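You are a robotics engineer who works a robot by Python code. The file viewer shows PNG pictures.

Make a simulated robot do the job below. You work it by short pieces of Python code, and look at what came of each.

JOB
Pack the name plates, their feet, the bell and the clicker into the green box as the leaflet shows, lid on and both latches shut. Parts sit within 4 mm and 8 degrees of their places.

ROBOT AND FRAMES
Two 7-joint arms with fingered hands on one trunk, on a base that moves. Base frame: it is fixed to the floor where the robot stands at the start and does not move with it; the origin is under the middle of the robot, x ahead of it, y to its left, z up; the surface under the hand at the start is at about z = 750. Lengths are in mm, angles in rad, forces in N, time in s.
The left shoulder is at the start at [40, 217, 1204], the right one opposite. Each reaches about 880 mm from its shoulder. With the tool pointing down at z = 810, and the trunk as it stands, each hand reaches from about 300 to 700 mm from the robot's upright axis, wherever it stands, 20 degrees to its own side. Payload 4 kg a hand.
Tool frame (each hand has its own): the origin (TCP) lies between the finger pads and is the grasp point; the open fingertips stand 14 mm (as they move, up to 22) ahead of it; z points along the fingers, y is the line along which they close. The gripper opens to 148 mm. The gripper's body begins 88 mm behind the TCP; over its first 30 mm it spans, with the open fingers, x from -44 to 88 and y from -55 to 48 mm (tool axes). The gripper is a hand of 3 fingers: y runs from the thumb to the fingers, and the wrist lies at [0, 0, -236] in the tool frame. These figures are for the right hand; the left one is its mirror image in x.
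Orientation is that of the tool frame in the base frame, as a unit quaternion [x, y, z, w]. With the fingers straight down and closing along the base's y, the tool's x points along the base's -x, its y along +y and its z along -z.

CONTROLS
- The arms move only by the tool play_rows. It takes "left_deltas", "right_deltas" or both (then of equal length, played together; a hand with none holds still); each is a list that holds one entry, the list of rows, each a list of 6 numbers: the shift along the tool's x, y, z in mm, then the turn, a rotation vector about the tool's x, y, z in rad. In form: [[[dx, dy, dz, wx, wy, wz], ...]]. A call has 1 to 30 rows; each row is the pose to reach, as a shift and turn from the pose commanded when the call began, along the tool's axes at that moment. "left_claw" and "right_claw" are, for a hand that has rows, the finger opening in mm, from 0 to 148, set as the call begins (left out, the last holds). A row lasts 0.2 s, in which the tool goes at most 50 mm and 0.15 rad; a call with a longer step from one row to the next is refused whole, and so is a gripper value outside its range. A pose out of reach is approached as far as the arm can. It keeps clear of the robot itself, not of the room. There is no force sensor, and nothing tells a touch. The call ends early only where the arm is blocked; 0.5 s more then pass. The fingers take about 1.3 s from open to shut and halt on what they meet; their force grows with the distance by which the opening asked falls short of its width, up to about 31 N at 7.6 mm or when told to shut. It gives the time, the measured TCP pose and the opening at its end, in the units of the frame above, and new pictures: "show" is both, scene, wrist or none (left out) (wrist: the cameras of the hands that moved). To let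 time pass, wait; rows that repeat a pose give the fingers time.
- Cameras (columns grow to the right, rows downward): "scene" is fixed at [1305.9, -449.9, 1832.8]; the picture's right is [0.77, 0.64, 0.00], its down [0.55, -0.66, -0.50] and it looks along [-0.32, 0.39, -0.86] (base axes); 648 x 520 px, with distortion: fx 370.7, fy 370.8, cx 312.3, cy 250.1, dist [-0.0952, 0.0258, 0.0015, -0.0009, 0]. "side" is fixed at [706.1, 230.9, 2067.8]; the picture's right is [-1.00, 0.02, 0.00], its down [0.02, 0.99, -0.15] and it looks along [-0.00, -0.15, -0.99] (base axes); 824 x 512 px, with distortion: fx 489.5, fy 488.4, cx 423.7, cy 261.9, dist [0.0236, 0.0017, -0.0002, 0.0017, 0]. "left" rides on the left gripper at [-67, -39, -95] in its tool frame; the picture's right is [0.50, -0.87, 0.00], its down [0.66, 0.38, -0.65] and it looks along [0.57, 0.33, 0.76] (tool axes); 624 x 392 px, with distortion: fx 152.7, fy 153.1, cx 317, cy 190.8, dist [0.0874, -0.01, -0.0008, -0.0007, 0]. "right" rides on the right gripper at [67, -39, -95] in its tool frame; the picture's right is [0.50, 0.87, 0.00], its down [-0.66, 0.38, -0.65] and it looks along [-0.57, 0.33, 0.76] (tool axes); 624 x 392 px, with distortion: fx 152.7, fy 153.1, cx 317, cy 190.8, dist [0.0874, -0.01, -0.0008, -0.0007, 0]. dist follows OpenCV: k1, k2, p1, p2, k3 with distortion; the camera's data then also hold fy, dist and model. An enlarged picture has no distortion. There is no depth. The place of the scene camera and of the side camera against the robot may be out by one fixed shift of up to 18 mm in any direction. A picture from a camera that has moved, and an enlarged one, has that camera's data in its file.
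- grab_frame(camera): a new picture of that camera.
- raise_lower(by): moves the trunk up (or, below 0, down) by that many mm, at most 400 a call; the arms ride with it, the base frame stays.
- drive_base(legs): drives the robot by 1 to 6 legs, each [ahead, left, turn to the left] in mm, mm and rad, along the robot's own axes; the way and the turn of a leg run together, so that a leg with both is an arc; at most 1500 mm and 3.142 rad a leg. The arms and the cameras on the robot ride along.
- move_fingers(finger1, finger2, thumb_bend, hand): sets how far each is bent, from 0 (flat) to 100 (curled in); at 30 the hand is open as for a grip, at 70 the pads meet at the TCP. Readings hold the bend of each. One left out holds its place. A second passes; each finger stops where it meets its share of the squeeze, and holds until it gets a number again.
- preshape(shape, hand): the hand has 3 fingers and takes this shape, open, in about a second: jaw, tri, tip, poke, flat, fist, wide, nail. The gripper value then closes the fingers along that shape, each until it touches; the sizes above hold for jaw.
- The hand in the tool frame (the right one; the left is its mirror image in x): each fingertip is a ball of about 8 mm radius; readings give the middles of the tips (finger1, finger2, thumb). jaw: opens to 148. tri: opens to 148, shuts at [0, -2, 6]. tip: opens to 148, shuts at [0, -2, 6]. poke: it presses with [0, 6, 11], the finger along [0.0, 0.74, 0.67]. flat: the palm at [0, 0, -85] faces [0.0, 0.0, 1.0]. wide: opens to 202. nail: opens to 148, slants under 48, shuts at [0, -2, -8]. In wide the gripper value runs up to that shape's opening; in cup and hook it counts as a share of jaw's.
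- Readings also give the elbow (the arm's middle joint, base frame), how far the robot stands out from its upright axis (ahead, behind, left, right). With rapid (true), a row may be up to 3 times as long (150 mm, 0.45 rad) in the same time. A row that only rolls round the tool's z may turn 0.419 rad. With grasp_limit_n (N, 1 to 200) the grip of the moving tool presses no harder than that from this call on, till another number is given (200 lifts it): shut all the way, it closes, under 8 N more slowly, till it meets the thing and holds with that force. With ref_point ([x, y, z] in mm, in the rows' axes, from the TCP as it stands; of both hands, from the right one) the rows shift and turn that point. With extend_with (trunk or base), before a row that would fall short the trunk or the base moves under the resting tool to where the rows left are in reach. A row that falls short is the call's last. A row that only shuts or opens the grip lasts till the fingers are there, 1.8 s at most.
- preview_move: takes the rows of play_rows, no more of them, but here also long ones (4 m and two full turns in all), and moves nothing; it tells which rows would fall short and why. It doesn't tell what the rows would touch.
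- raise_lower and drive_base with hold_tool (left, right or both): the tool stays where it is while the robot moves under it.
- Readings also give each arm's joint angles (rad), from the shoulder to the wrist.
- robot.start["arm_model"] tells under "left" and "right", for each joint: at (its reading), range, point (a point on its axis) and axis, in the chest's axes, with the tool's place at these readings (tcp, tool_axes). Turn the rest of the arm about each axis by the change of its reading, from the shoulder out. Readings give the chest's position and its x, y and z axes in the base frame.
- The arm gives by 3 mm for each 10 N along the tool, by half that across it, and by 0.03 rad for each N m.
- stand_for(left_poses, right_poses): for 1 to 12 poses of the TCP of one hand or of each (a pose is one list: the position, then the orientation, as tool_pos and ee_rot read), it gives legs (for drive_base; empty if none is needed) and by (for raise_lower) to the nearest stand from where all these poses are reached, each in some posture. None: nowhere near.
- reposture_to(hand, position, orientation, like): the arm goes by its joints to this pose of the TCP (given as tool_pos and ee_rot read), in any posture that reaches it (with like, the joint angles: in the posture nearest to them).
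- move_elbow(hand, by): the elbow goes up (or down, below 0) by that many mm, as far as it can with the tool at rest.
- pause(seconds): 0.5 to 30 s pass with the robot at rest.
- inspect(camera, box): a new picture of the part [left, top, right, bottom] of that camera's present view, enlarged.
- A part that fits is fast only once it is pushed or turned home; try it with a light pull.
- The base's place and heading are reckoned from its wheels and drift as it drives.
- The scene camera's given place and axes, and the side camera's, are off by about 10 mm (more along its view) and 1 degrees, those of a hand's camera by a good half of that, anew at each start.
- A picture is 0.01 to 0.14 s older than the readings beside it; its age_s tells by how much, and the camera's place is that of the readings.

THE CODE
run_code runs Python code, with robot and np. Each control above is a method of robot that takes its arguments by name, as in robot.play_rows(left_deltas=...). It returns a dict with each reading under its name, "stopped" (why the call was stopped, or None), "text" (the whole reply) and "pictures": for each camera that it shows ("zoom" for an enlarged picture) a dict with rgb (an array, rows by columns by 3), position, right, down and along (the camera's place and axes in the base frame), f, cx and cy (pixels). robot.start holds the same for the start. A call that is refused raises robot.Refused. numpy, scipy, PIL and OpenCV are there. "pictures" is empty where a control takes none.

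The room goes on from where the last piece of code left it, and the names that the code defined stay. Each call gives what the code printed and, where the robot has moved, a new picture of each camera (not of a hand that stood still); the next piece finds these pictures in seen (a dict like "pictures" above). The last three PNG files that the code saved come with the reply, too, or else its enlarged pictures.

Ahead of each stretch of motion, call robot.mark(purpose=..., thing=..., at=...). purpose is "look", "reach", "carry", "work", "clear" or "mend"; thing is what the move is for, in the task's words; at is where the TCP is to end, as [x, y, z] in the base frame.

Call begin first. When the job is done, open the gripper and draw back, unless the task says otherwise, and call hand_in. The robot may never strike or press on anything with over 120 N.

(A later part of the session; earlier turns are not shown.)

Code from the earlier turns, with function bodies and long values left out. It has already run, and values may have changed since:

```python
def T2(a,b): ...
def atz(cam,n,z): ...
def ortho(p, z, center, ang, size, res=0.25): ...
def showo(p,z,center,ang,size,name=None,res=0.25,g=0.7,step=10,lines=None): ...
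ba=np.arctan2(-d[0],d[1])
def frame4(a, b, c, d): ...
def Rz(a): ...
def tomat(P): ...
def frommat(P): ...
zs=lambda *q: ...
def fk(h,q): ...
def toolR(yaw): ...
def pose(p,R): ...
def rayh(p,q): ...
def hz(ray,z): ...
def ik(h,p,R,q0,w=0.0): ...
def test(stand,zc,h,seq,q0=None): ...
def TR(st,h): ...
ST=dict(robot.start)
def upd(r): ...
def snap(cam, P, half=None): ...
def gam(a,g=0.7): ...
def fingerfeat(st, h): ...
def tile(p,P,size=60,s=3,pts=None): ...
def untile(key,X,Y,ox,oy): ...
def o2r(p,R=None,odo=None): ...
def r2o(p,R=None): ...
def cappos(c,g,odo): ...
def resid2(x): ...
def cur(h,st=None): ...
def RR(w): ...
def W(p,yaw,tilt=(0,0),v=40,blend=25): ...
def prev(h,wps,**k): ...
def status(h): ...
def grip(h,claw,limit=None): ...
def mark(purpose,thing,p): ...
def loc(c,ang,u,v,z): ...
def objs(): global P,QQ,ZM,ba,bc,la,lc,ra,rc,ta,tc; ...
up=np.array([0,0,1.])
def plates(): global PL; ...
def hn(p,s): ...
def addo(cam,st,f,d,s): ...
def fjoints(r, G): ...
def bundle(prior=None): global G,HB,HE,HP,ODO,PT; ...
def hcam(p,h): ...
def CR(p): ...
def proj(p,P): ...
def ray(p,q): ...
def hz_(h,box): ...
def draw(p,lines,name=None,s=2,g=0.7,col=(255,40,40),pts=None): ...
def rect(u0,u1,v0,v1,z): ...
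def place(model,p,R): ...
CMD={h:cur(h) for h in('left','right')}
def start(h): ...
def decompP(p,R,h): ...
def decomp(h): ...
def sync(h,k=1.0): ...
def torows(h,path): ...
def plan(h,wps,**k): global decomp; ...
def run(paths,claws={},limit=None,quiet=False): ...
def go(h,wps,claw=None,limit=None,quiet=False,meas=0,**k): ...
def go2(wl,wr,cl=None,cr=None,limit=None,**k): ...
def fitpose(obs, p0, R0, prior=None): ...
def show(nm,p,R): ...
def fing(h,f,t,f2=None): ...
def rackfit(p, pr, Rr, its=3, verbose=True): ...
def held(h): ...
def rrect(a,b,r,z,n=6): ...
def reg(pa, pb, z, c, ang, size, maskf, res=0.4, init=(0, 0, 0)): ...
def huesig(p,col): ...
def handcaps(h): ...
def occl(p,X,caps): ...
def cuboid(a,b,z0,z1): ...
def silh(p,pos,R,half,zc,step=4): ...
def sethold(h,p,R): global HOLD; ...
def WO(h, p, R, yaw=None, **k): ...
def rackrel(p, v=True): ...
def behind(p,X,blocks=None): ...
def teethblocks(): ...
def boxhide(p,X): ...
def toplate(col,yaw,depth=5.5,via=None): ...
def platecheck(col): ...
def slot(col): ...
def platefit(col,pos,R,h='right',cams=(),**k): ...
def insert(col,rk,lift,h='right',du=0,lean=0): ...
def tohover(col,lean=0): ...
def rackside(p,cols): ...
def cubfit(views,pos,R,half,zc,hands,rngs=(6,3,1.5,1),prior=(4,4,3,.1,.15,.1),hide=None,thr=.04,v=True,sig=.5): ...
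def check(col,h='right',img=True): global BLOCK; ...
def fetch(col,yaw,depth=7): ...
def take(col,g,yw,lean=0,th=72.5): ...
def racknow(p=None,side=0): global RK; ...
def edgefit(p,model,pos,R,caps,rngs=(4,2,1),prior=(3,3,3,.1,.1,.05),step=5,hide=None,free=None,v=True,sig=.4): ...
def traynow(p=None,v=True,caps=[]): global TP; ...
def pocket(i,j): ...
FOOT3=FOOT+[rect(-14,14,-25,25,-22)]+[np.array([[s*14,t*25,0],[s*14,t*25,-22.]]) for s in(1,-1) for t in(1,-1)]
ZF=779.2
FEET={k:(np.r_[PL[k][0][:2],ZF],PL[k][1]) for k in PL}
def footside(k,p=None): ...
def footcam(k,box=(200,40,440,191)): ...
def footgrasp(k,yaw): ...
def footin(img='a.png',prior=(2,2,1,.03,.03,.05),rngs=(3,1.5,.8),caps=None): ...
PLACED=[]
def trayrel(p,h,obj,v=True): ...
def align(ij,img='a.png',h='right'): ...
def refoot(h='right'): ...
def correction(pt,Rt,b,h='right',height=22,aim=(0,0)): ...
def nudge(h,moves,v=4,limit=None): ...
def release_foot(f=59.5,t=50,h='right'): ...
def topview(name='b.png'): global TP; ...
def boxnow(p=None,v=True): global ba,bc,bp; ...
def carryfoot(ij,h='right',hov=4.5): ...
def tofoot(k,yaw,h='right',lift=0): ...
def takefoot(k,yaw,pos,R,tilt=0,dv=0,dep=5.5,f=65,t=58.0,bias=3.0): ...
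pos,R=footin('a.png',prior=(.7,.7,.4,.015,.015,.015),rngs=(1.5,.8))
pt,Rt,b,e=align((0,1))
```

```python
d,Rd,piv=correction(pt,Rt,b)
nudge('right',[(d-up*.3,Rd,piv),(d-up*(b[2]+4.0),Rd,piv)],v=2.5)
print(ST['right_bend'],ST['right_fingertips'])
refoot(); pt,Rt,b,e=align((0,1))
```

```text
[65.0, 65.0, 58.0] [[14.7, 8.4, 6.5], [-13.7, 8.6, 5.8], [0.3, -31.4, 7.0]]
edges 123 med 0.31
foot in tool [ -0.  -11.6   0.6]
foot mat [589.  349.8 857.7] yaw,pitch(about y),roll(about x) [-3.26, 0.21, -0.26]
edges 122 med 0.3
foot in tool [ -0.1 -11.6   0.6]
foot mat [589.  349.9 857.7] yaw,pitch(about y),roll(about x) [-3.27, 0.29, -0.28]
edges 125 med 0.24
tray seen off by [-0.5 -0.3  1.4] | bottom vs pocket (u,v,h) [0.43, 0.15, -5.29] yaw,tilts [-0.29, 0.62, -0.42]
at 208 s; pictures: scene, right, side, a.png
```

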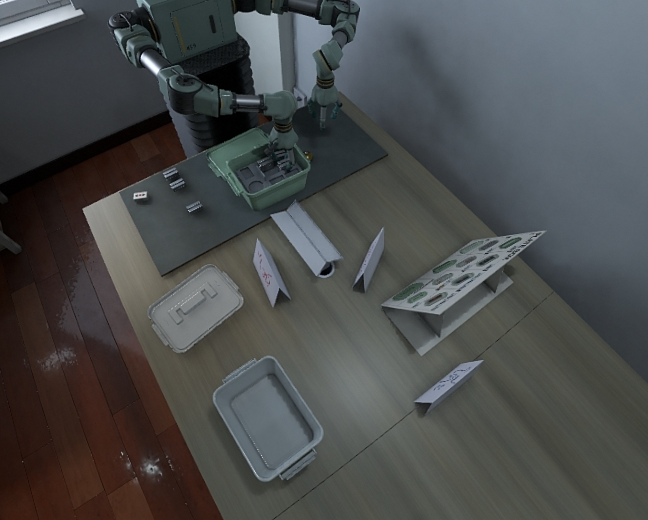

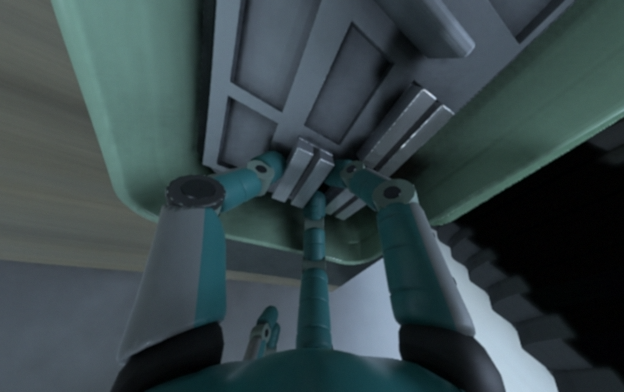

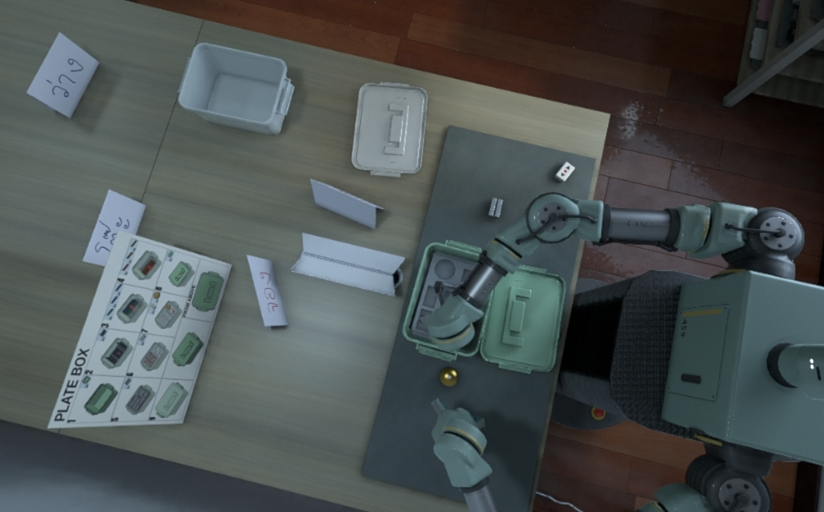

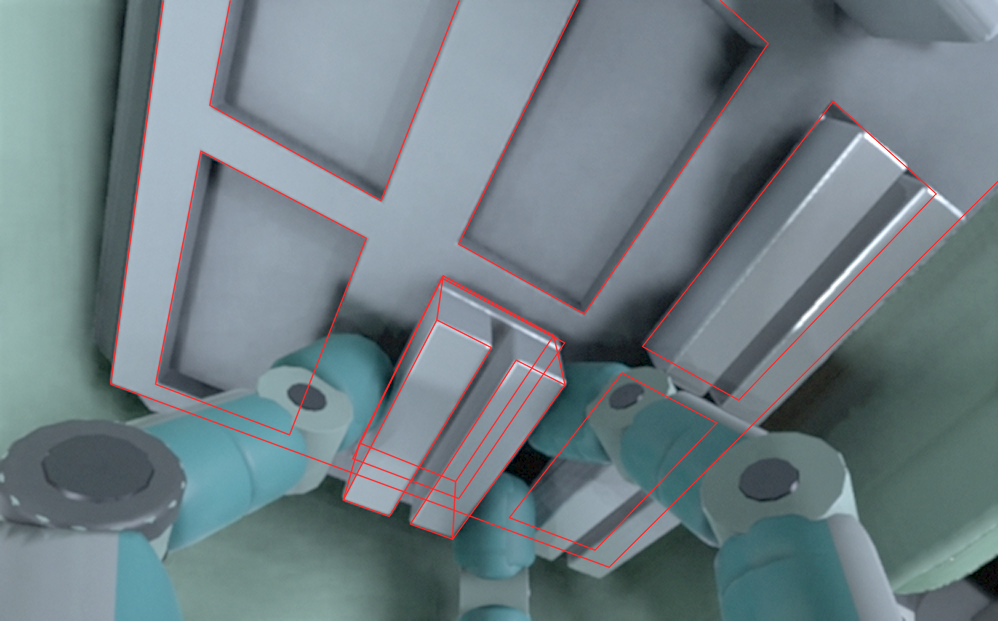

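```python
piv=held('right')[0]; I3=np.eye(3); Rb=Rz(ba)
Rd=Rz(np.radians(1.0))
d1=Rb@np.array([-3.9,1.9,0.8]); d2=Rb@np.array([-3.0,1.1,0.2])
mark('work','tray',cur('right')[0]+d2)
nudge('right',[(d1,Rd,piv),(d1,Rd,piv),(d2,Rd,piv)],v=1.5)
topview('b.png')
refoot(); pt,Rt,b,e=align((0,1))
```

```text
box shift [-7.5  6.6] -1.84 corr 0.45 -> [584.  283.3 868.3]
tray in box [-0.7 -1.4] 0.15
edges 122 med 0.21
foot in tool [ -1.  -10.2   0.6]
foot mat [584.4 351.4 856.8] yaw,pitch(about y),roll(about x) [-2.83, -2.12, -0.8]
edges 122 med 0.2
foot in tool [ -1.  -10.2   0.6]
foot mat [584.4 351.4 856.8] yaw,pitch(about y),roll(about x) [-2.84, -2.28, -0.79]
edges 134 med 0.18
tray seen off by [-0.4  0.7  0.4] | bottom vs pocket (u,v,h) [0.28, 0.49, -5.28] yaw,tilts [-1.06, -2.04, -1.0]
at 210 s; pictures: scene, right, side, b.png, a.png
```

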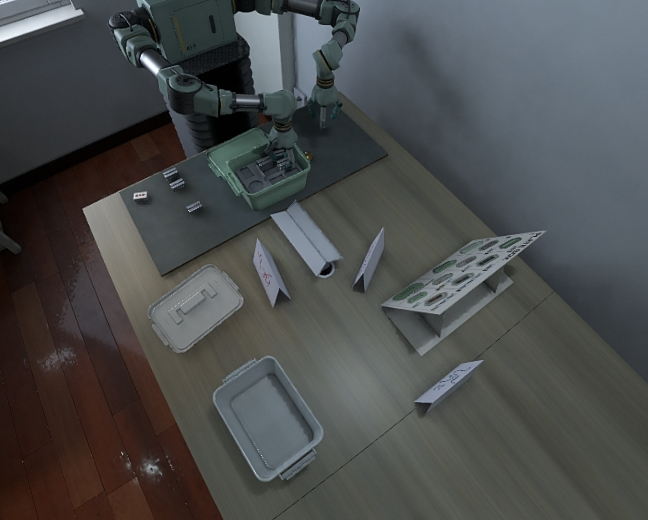

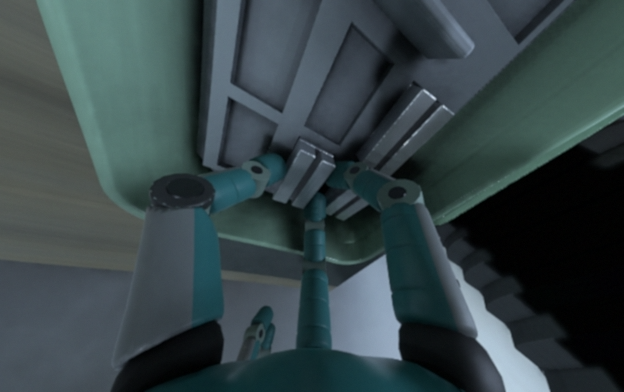

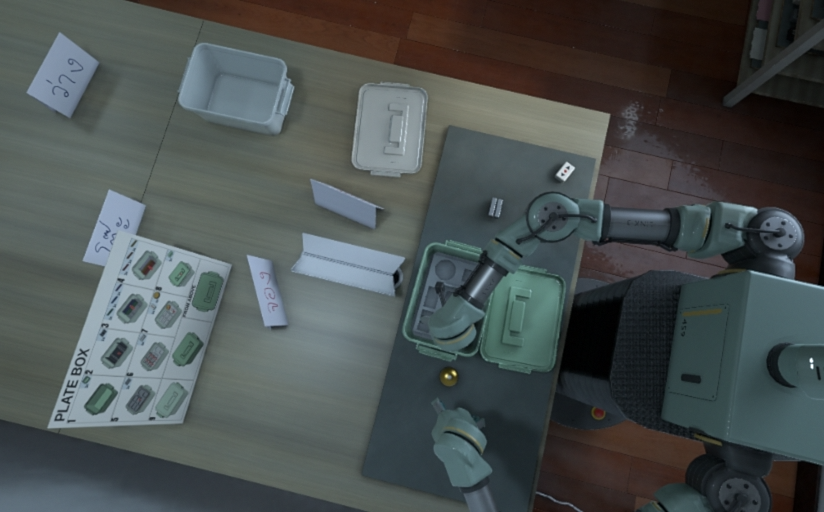

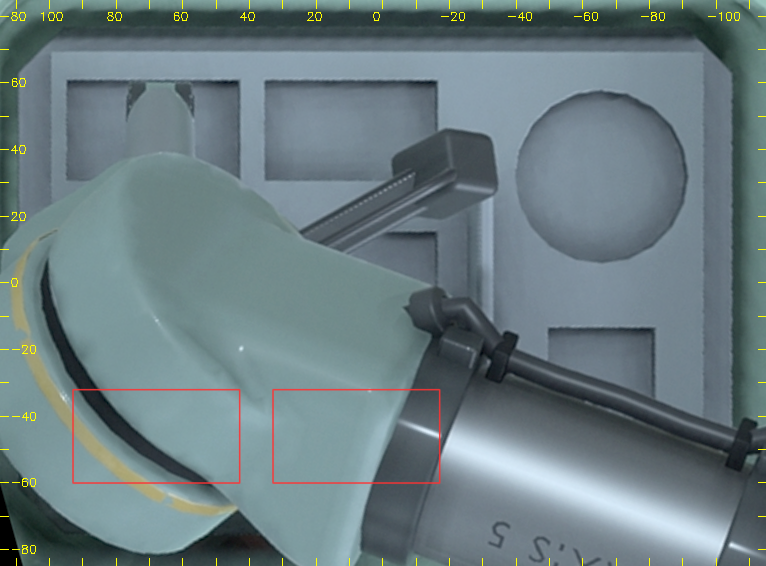

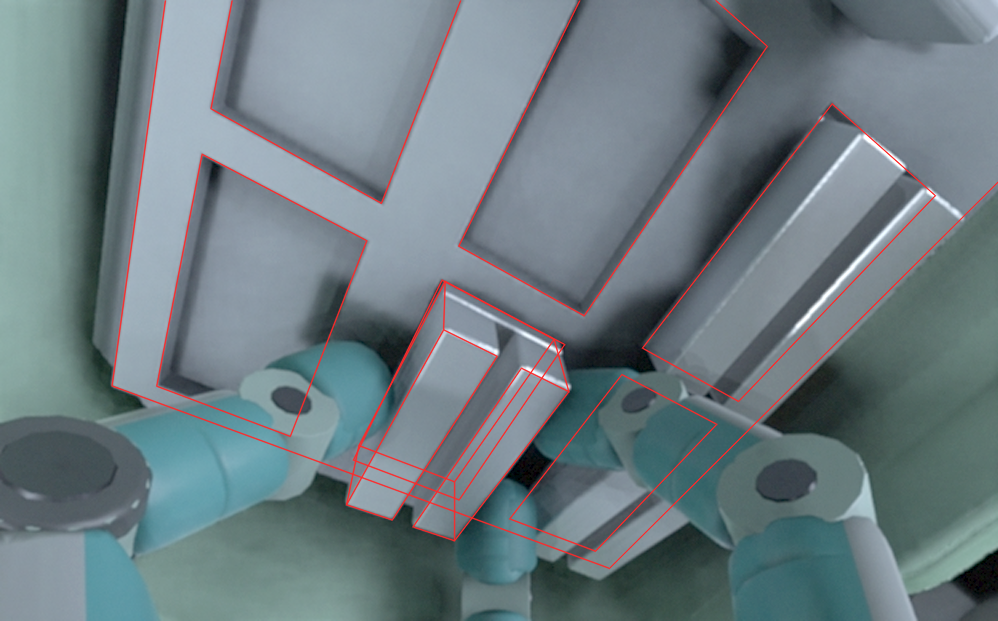

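```python
print(ST['right_bend'],ST['right_fingertips'])
release_foot(62.5,50)
PLACED.append((0,1))
footside('green')
p=hz_('right',[200,80,430,224]); draw(p,[],'a.png',1.6,.6)
```

```text
[65.0, 64.0, 55.0] [[14.5, 10.5, 4.7], [-16.2, 9.3, 6.4], [-0.1, -32.6, 3.8]]
open 43.1 bend [63.0, 62.0, 50.0] tips [[18.4, 11.5, 6.2], [-18.9, 9.9, 5.7], [-0.5, -44.2, 5.0]]
green [518.9   5.3 779.2] 0.25
at 211 s; pictures: scene, right, side, a.png
```

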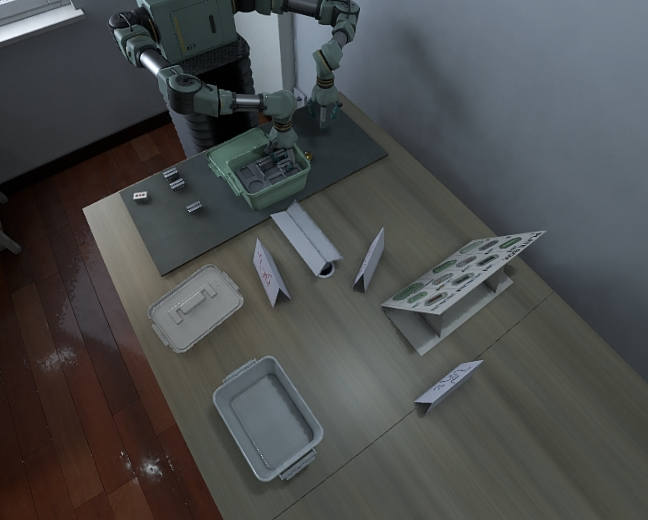

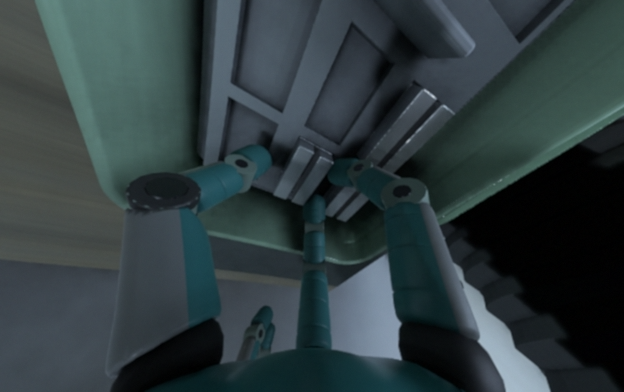

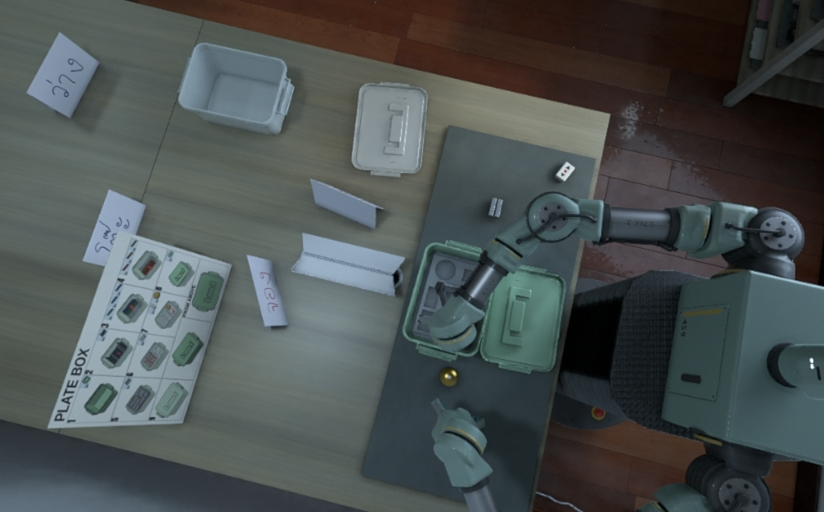

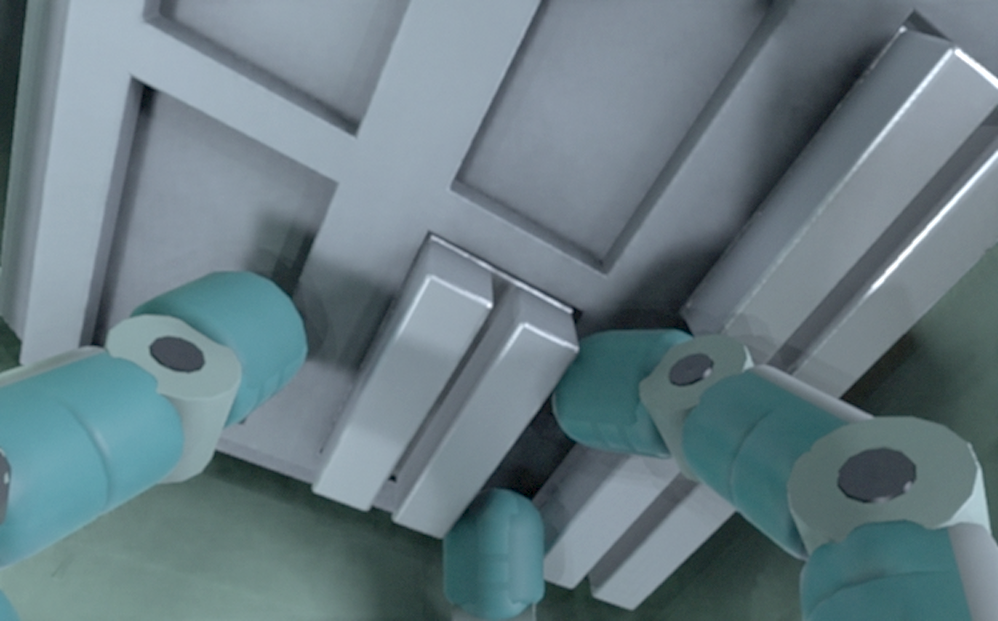

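```python
g,yw,pos,R=tofoot('yellow',np.pi,lift=16)
topview('b.png')
```

```text
right mat [309.5  -4.3 808.9] yaw 179.54 tilt [-0.05, -0.25] open 44.7 q [1.36, 1.22, -2.0, 2.48, -2.57, 1.5, 0.95] t 215.1
  rows 17 err [-0.1 -1.8 -0.3] [-0.45, -0.11, -0.23]
edges 91 med 0.25
yellow seen off by [ 0.3  0.6 -0.2] -0.06
box shift [-7.6  6.6] -1.82 corr 0.53 -> [584.  283.4 868.3]
tray in box [-1.5 -1.3] 0.23
at 215 s; pictures: scene, right, side, c.png, b.png
```

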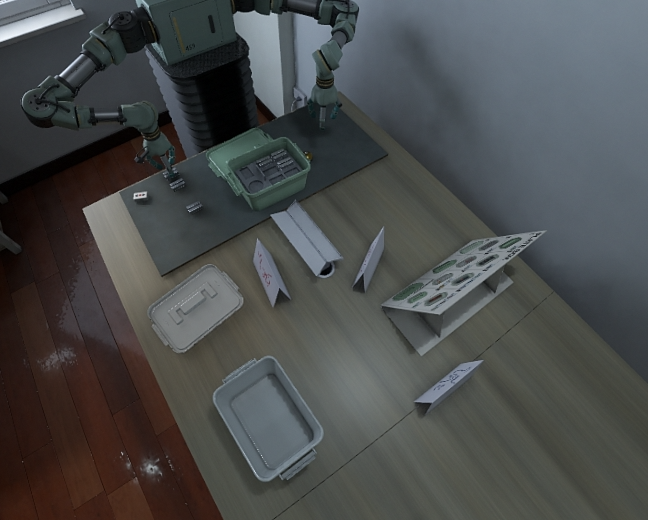

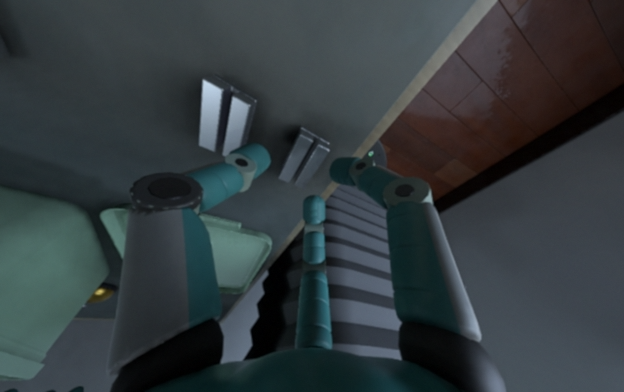

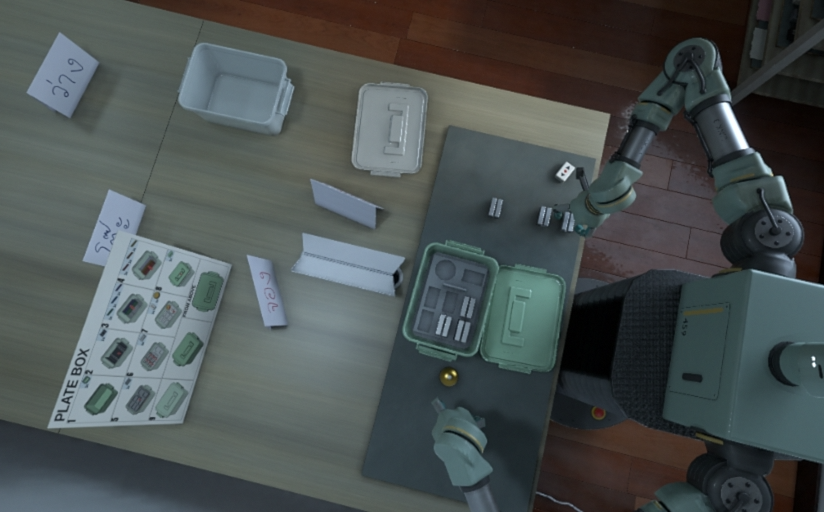

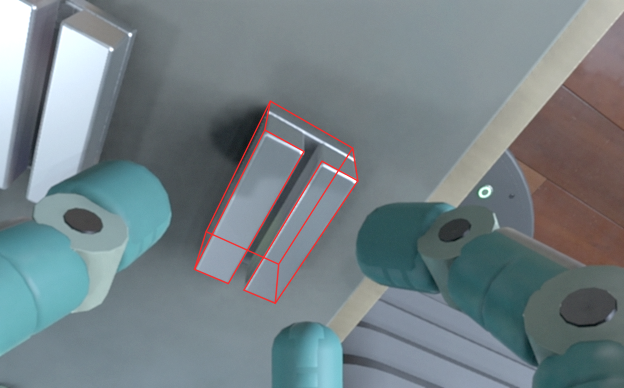

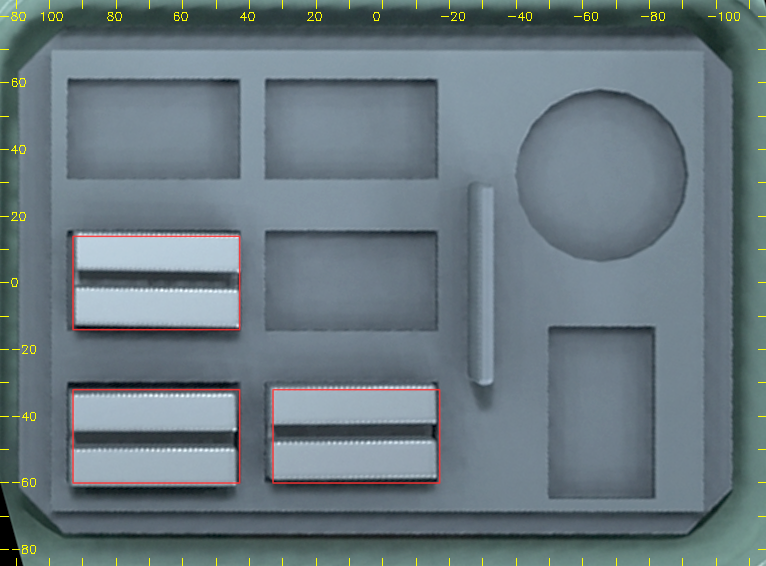

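```python
takefoot('yellow',np.pi,pos,R,tilt=4,dep=4.5)
pos,R=footin('a.png',prior=(.7,.7,.4,.015,.015,.015),rngs=(1.5,.8))
p=hz_('right',[180,110,380,236]); p0,R0=cur('right')
# grid on the thumb's plane x=0 (tool frame)
L=[np.array([p0+R0@[0,y,z] for z in (20,-40)]) for y in range(-70,-19,10)]+[np.array([p0+R0@[0,y,z] for y in (-70,-20)]) for z in range(-40,21,10)]
draw(p,L,'c.png',1.8,.6,pts=[p0+R0@np.array(t) for t in ST['right_fingertips']])
```

```text
right mat [307.7   1.  780.8] yaw 180.11 tilt [-0.03, 4.49] open 44.7 q [1.32, 1.15, -2.03, 2.38, -2.51, 1.44, 0.93] t 217.5
  rows 4 err [-0.4  3.   0.7] [0.13, 0.1, 0.48]
open 28.3 bend [65.0, 65.0, 57.0] tips [[14.2, 7.9, 5.0], [-15.5, 8.0, 5.7], [-0.2, -33.2, 6.3]]
edges 119 med 0.27
foot in tool [  1.  -11.3   1.6]
foot mat [319.    0.3 778.1] yaw,pitch(about y),roll(about x) [-0.1, 0.97, -0.56]
edges 119 med 0.26
foot in tool [  0.9 -11.2   1.9]
foot mat [318.9   0.4 777.8] yaw,pitch(about y),roll(about x) [-0.11, 1.17, -0.52]
at 219 s; pictures: scene, right, side, a.png, c.png
```

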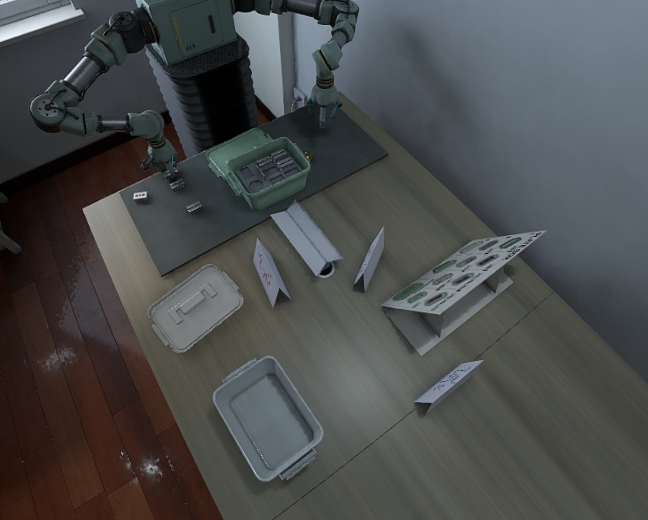

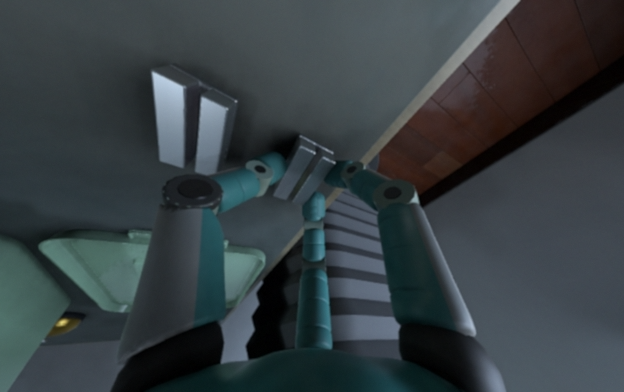

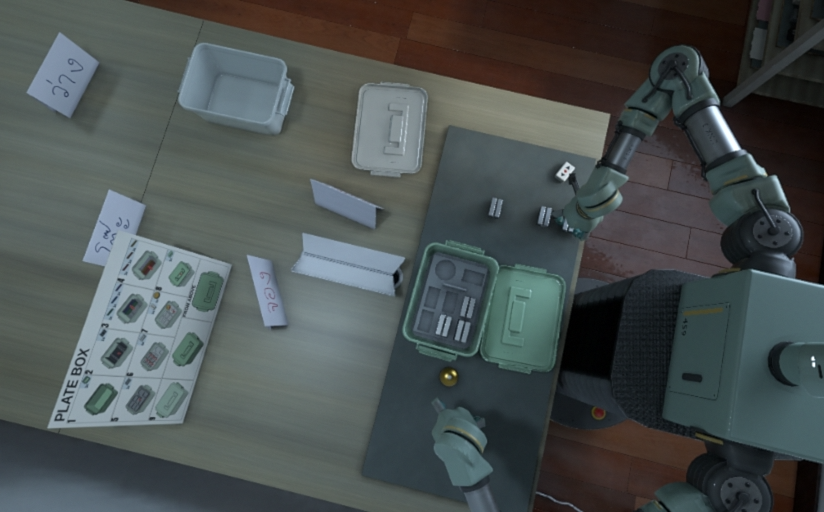

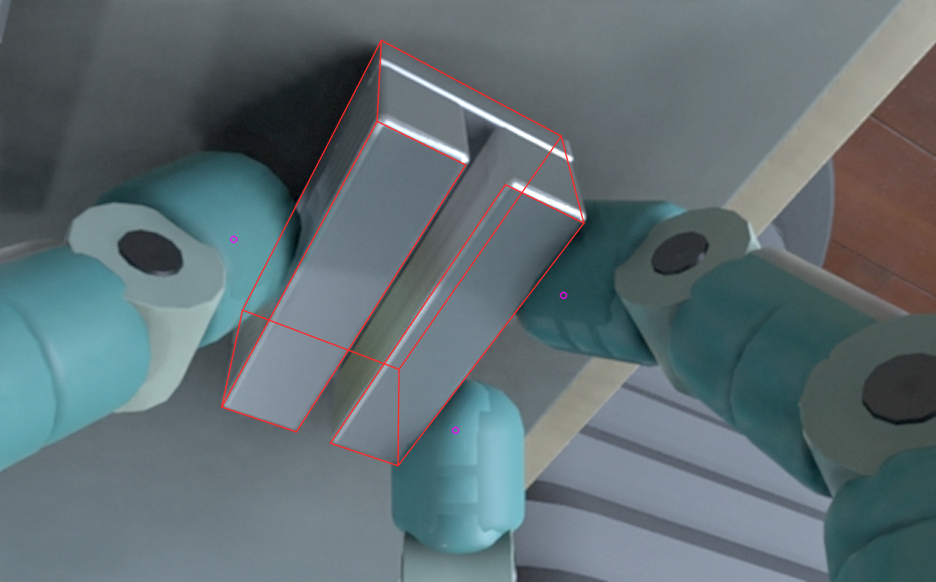

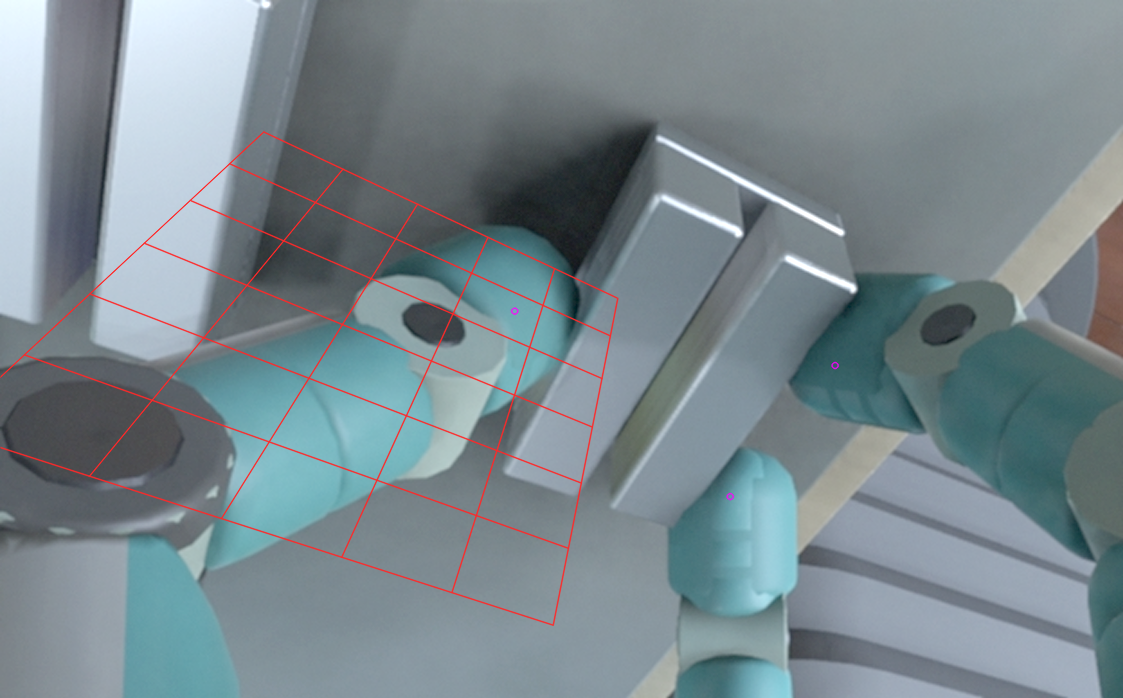

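```python
for r_ in (10,17,23,32,38,45): print(r_,[np.round(x,1).tolist() for x in fjoints(r_,G)])
mark('carry','foot',pocket(0,0))
carryfoot((0,0),hov=5)
pt,Rt,b,e=align((0,0))
```

```text
10 [[46.0, -34.2], [28.8, -4.7]]
17 [[49.0, -37.7], [34.4, -6.8]]
23 [[51.3, -40.4], [39.0, -8.5]]
32 [[54.3, -43.8], [45.6, -10.7]]
38 [[56.1, -45.7], [49.9, -12.0]]
45 [[58.0, -47.3], [54.7, -13.3]]
right mat [570.4 290.2 869.3] yaw 178.71 tilt [0.61, 3.75] open 27.9 q [1.51, 0.16, -1.76, 1.31, -2.01, 1.65, 0.67] t 223.8
  rows 17 err [-1.2 -1.1  0.4] [0.32, 0.04, 0.24]
[[14.9, 8.3, 5.5], [-14.9, 7.2, 5.7], [-0.5, -32.4, 6.6]]
edges 120 med 0.3
foot in tool [  1.5 -12.1   2.1]
foot mat [582.3 288.5 866.4] yaw,pitch(about y),roll(about x) [-1.61, 0.69, 0.6]
edges 120 med 0.29
foot in tool [  1.4 -12.1   2.2]
foot mat [582.3 288.6 866.3] yaw,pitch(about y),roll(about x) [-1.56, 0.76, 0.68]
edges 173 med 0.21
tray seen off by [-0.3 -2.3  1. ] | bottom vs pocket (u,v,h) [-0.49, 1.11, 3.73] yaw,tilts [0.3, 0.68, 0.45]
at 224 s; pictures: scene, right, side, a.png
```

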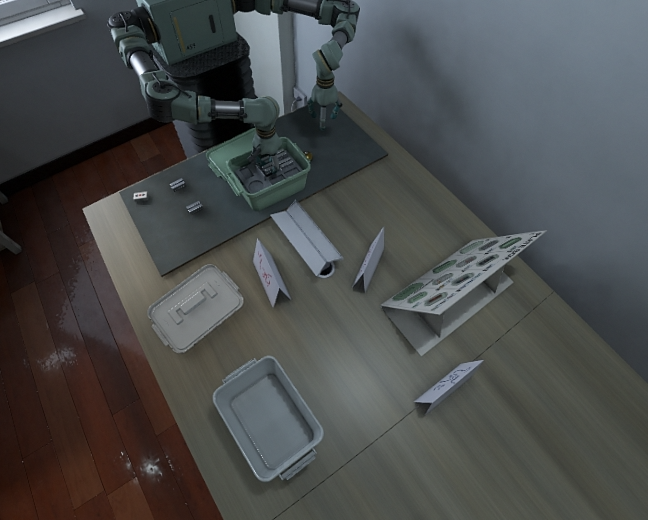

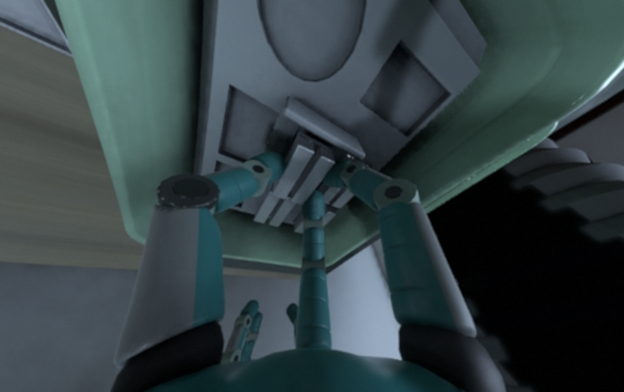

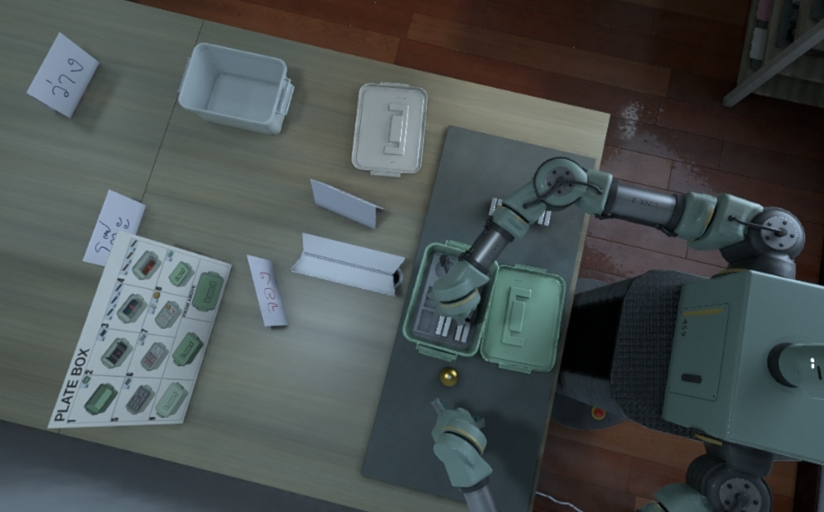

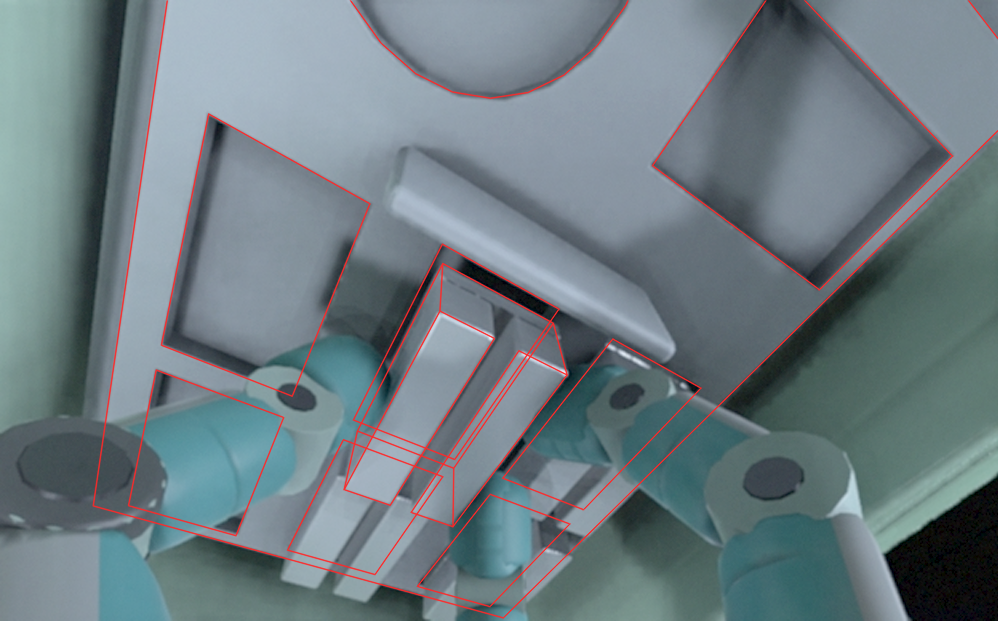

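```python
d,Rd,piv=correction(pt,Rt,b,aim=(.3,.4))
sh=Rt@np.array([1.4,1.4,0])
nudge('right',[(d-up*.5,Rd,piv),(d-up*(b[2]+2.6),Rd,piv),(d+sh-up*(b[2]+2.9),Rd,piv)],v=2.2)
print(ST['right_bend'],ST['right_fingertips'])
topview('b.png')
refoot(); pt,Rt,b,e=align((0,0))
```

```text
[66.0, 65.0, 56.0] [[14.9, 8.3, 5.5], [-14.9, 7.2, 5.7], [-0.5, -32.4, 6.6]]
box shift [-7.6  6.6] -1.85 corr 0.41 -> [584.  283.4 868.3]
tray in box [-1.3 -1.1] 0.34
edges 119 med 0.28
foot in tool [  1.4 -12.1   2.3]
foot mat [584.3 292.6 859.6] yaw,pitch(about y),roll(about x) [-1.92, 0.11, 0.17]
edges 119 med 0.29
foot in tool [  1.4 -12.1   2.3]
foot mat [584.3 292.6 859.6] yaw,pitch(about y),roll(about x) [-1.94, 0.09, 0.18]
edges 155 med 0.22
tray seen off by [-0.1 -0.7  0.8] | bottom vs pocket (u,v,h) [1.36, 3.1, -2.72] yaw,tilts [-0.07, -0.07, 0.14]
at 225 s; pictures: scene, right, side, b.png, a.png
```

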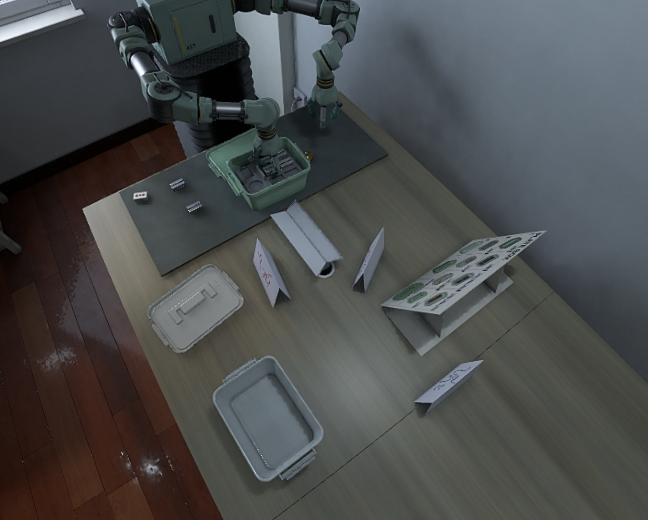

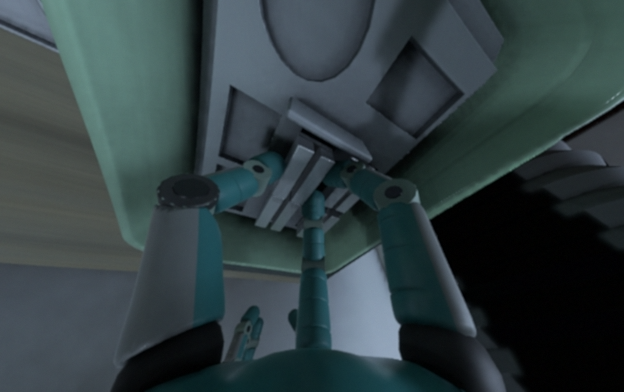

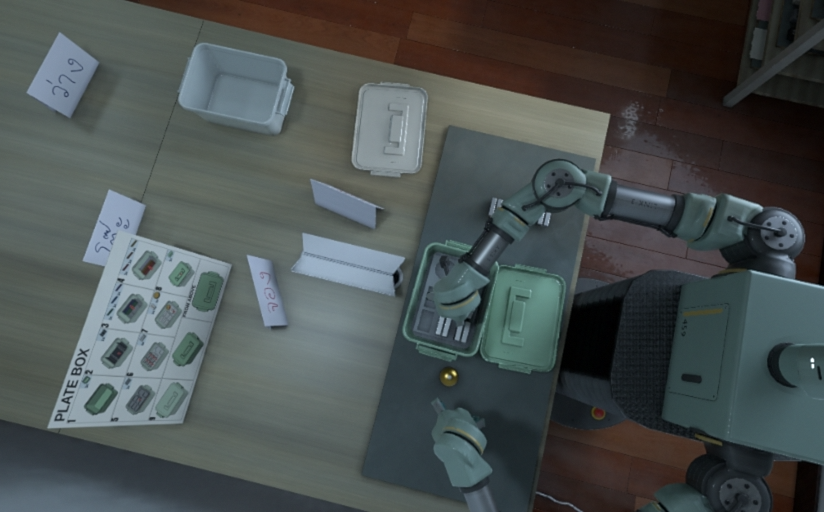

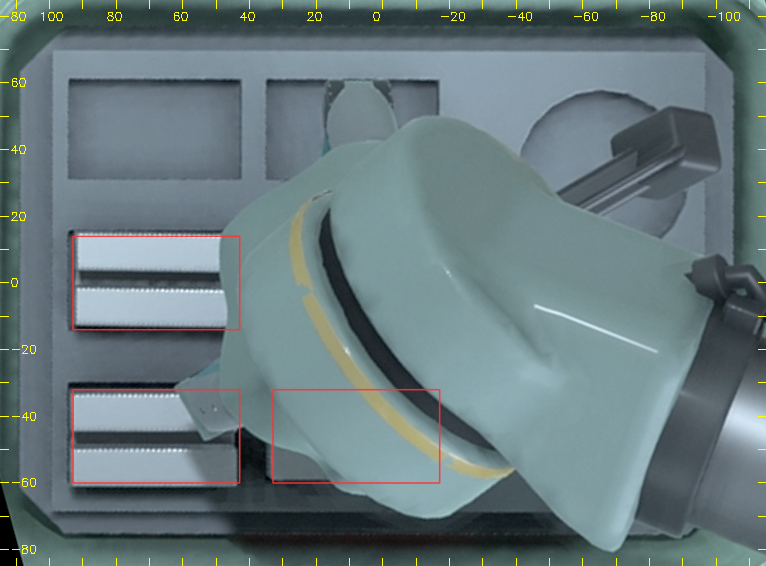

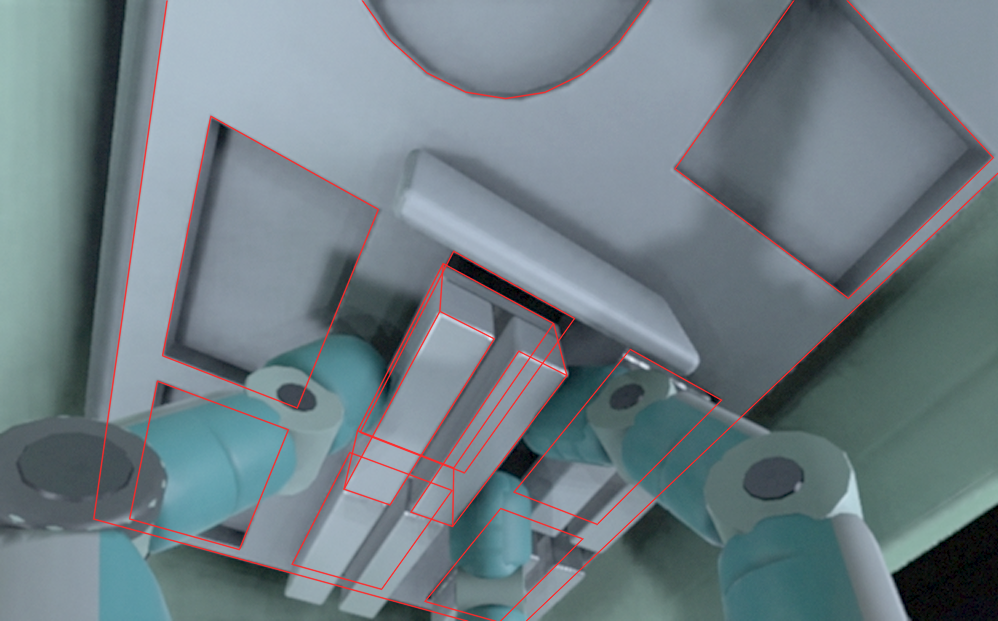

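```python
piv=held('right')[0]; d=Rt@np.array([-1.7,-1.4,0])
nudge('right',[(d+up*.3,I3,piv),(d-up*3.5,I3,piv)],v=2.2)
print(ST['right_bend'],ST['right_fingertips'])
refoot(); pt,Rt,b,e=align((0,0))
p=hz_('right',[270,105,370,168]); draw(p,[],'c.png',1.5,.6)
```

```text
[66.0, 65.0, 56.0] [[13.3, 8.7, 5.2], [-14.9, 7.2, 5.7], [-0.5, -32.4, 6.6]]
edges 119 med 0.25
foot in tool [  1.3 -12.2   2.1]
foot mat [582.6 291.4 856.1] yaw,pitch(about y),roll(about x) [-2.13, -0.08, 0.17]
edges 119 med 0.25
foot in tool [  1.3 -12.2   2. ]
foot mat [582.6 291.4 856.1] yaw,pitch(about y),roll(about x) [-2.12, -0.08, 0.18]
edges 146 med 0.22
tray seen off by [-0.4 -0.5  0.8] | bottom vs pocket (u,v,h) [0.09, 1.71, -6.24] yaw,tilts [-0.34, -0.24, 0.08]
at 226 s; pictures: scene, right, side, a.png, c.png
```

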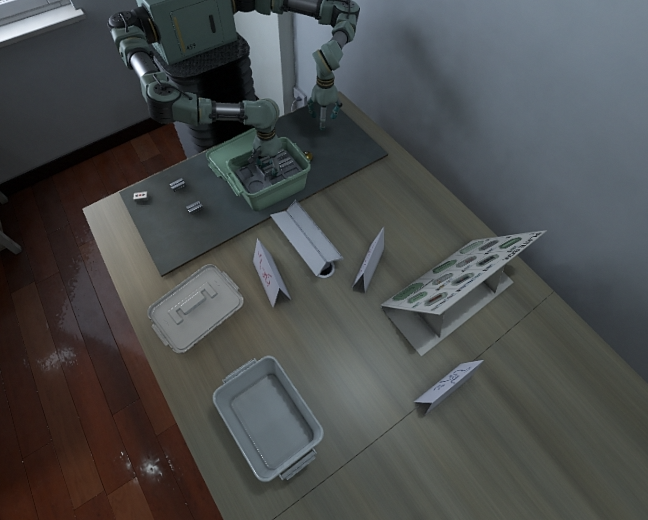

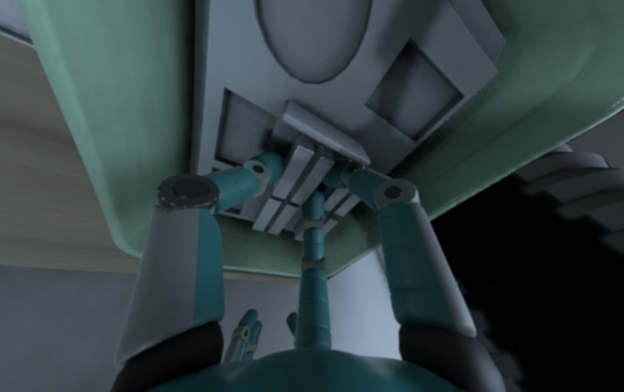

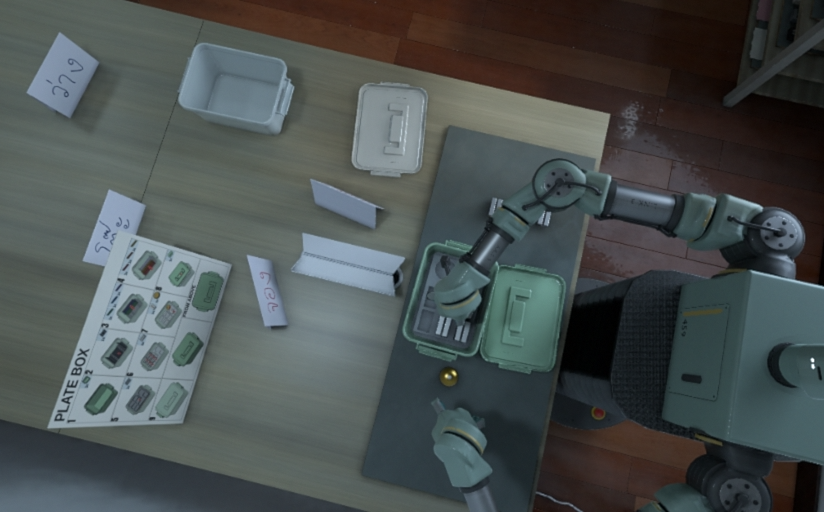

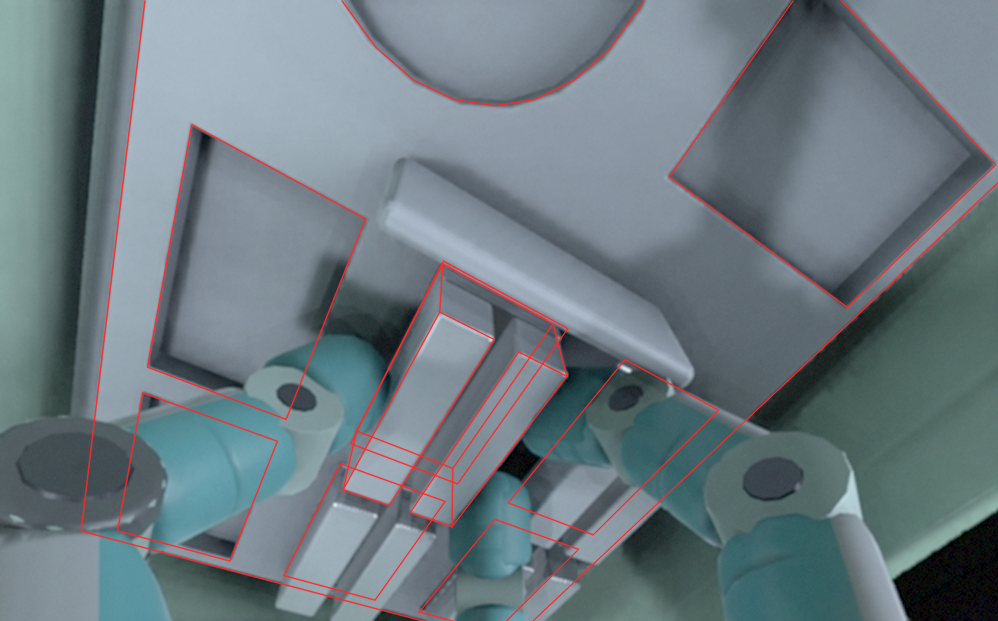

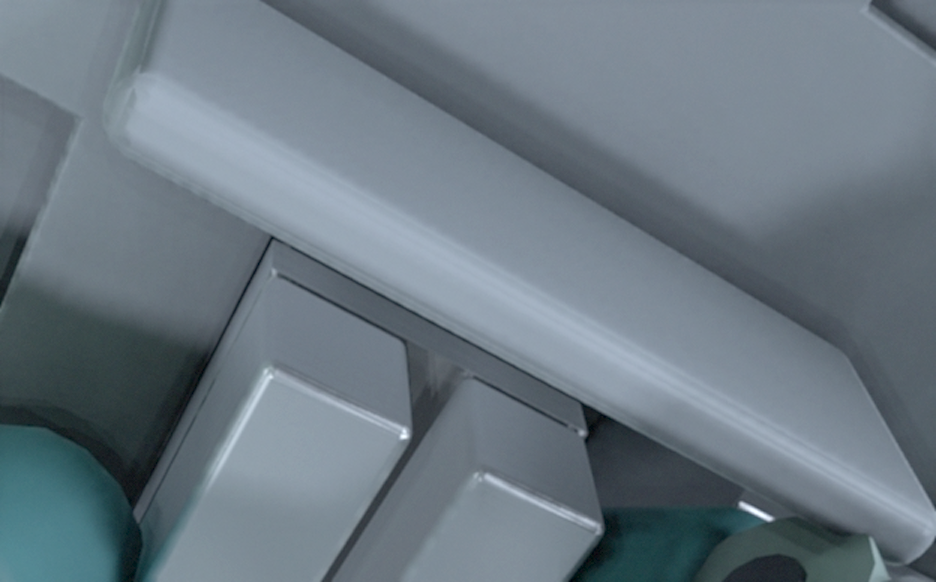

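```python
piv=held('right')[0]; d=Rt@np.array([1.7,1.7,0])
nudge('right',[(d,I3,piv)],v=1.5)
release_foot(62.5,50)
PLACED.append((0,0))
topview('b.png'); footside('green')
p=hz_('right',[200,80,430,224]); draw(p,[],'a.png',1.6,.6)
```

```text
open 42.9 bend [64.0, 63.0, 49.0] tips [[17.3, 7.8, 8.2], [-16.9, 13.5, 6.4], [-0.5, -46.9, 6.6]]
box shift [-7.6  6.5] -1.84 corr 0.41 -> [584.  283.2 868.3]
tray in box [-1.4 -1.4] 0.33
green [518.8   5.5 779.2] 0.29
at 229 s; pictures: scene, right, side, b.png, a.png
```

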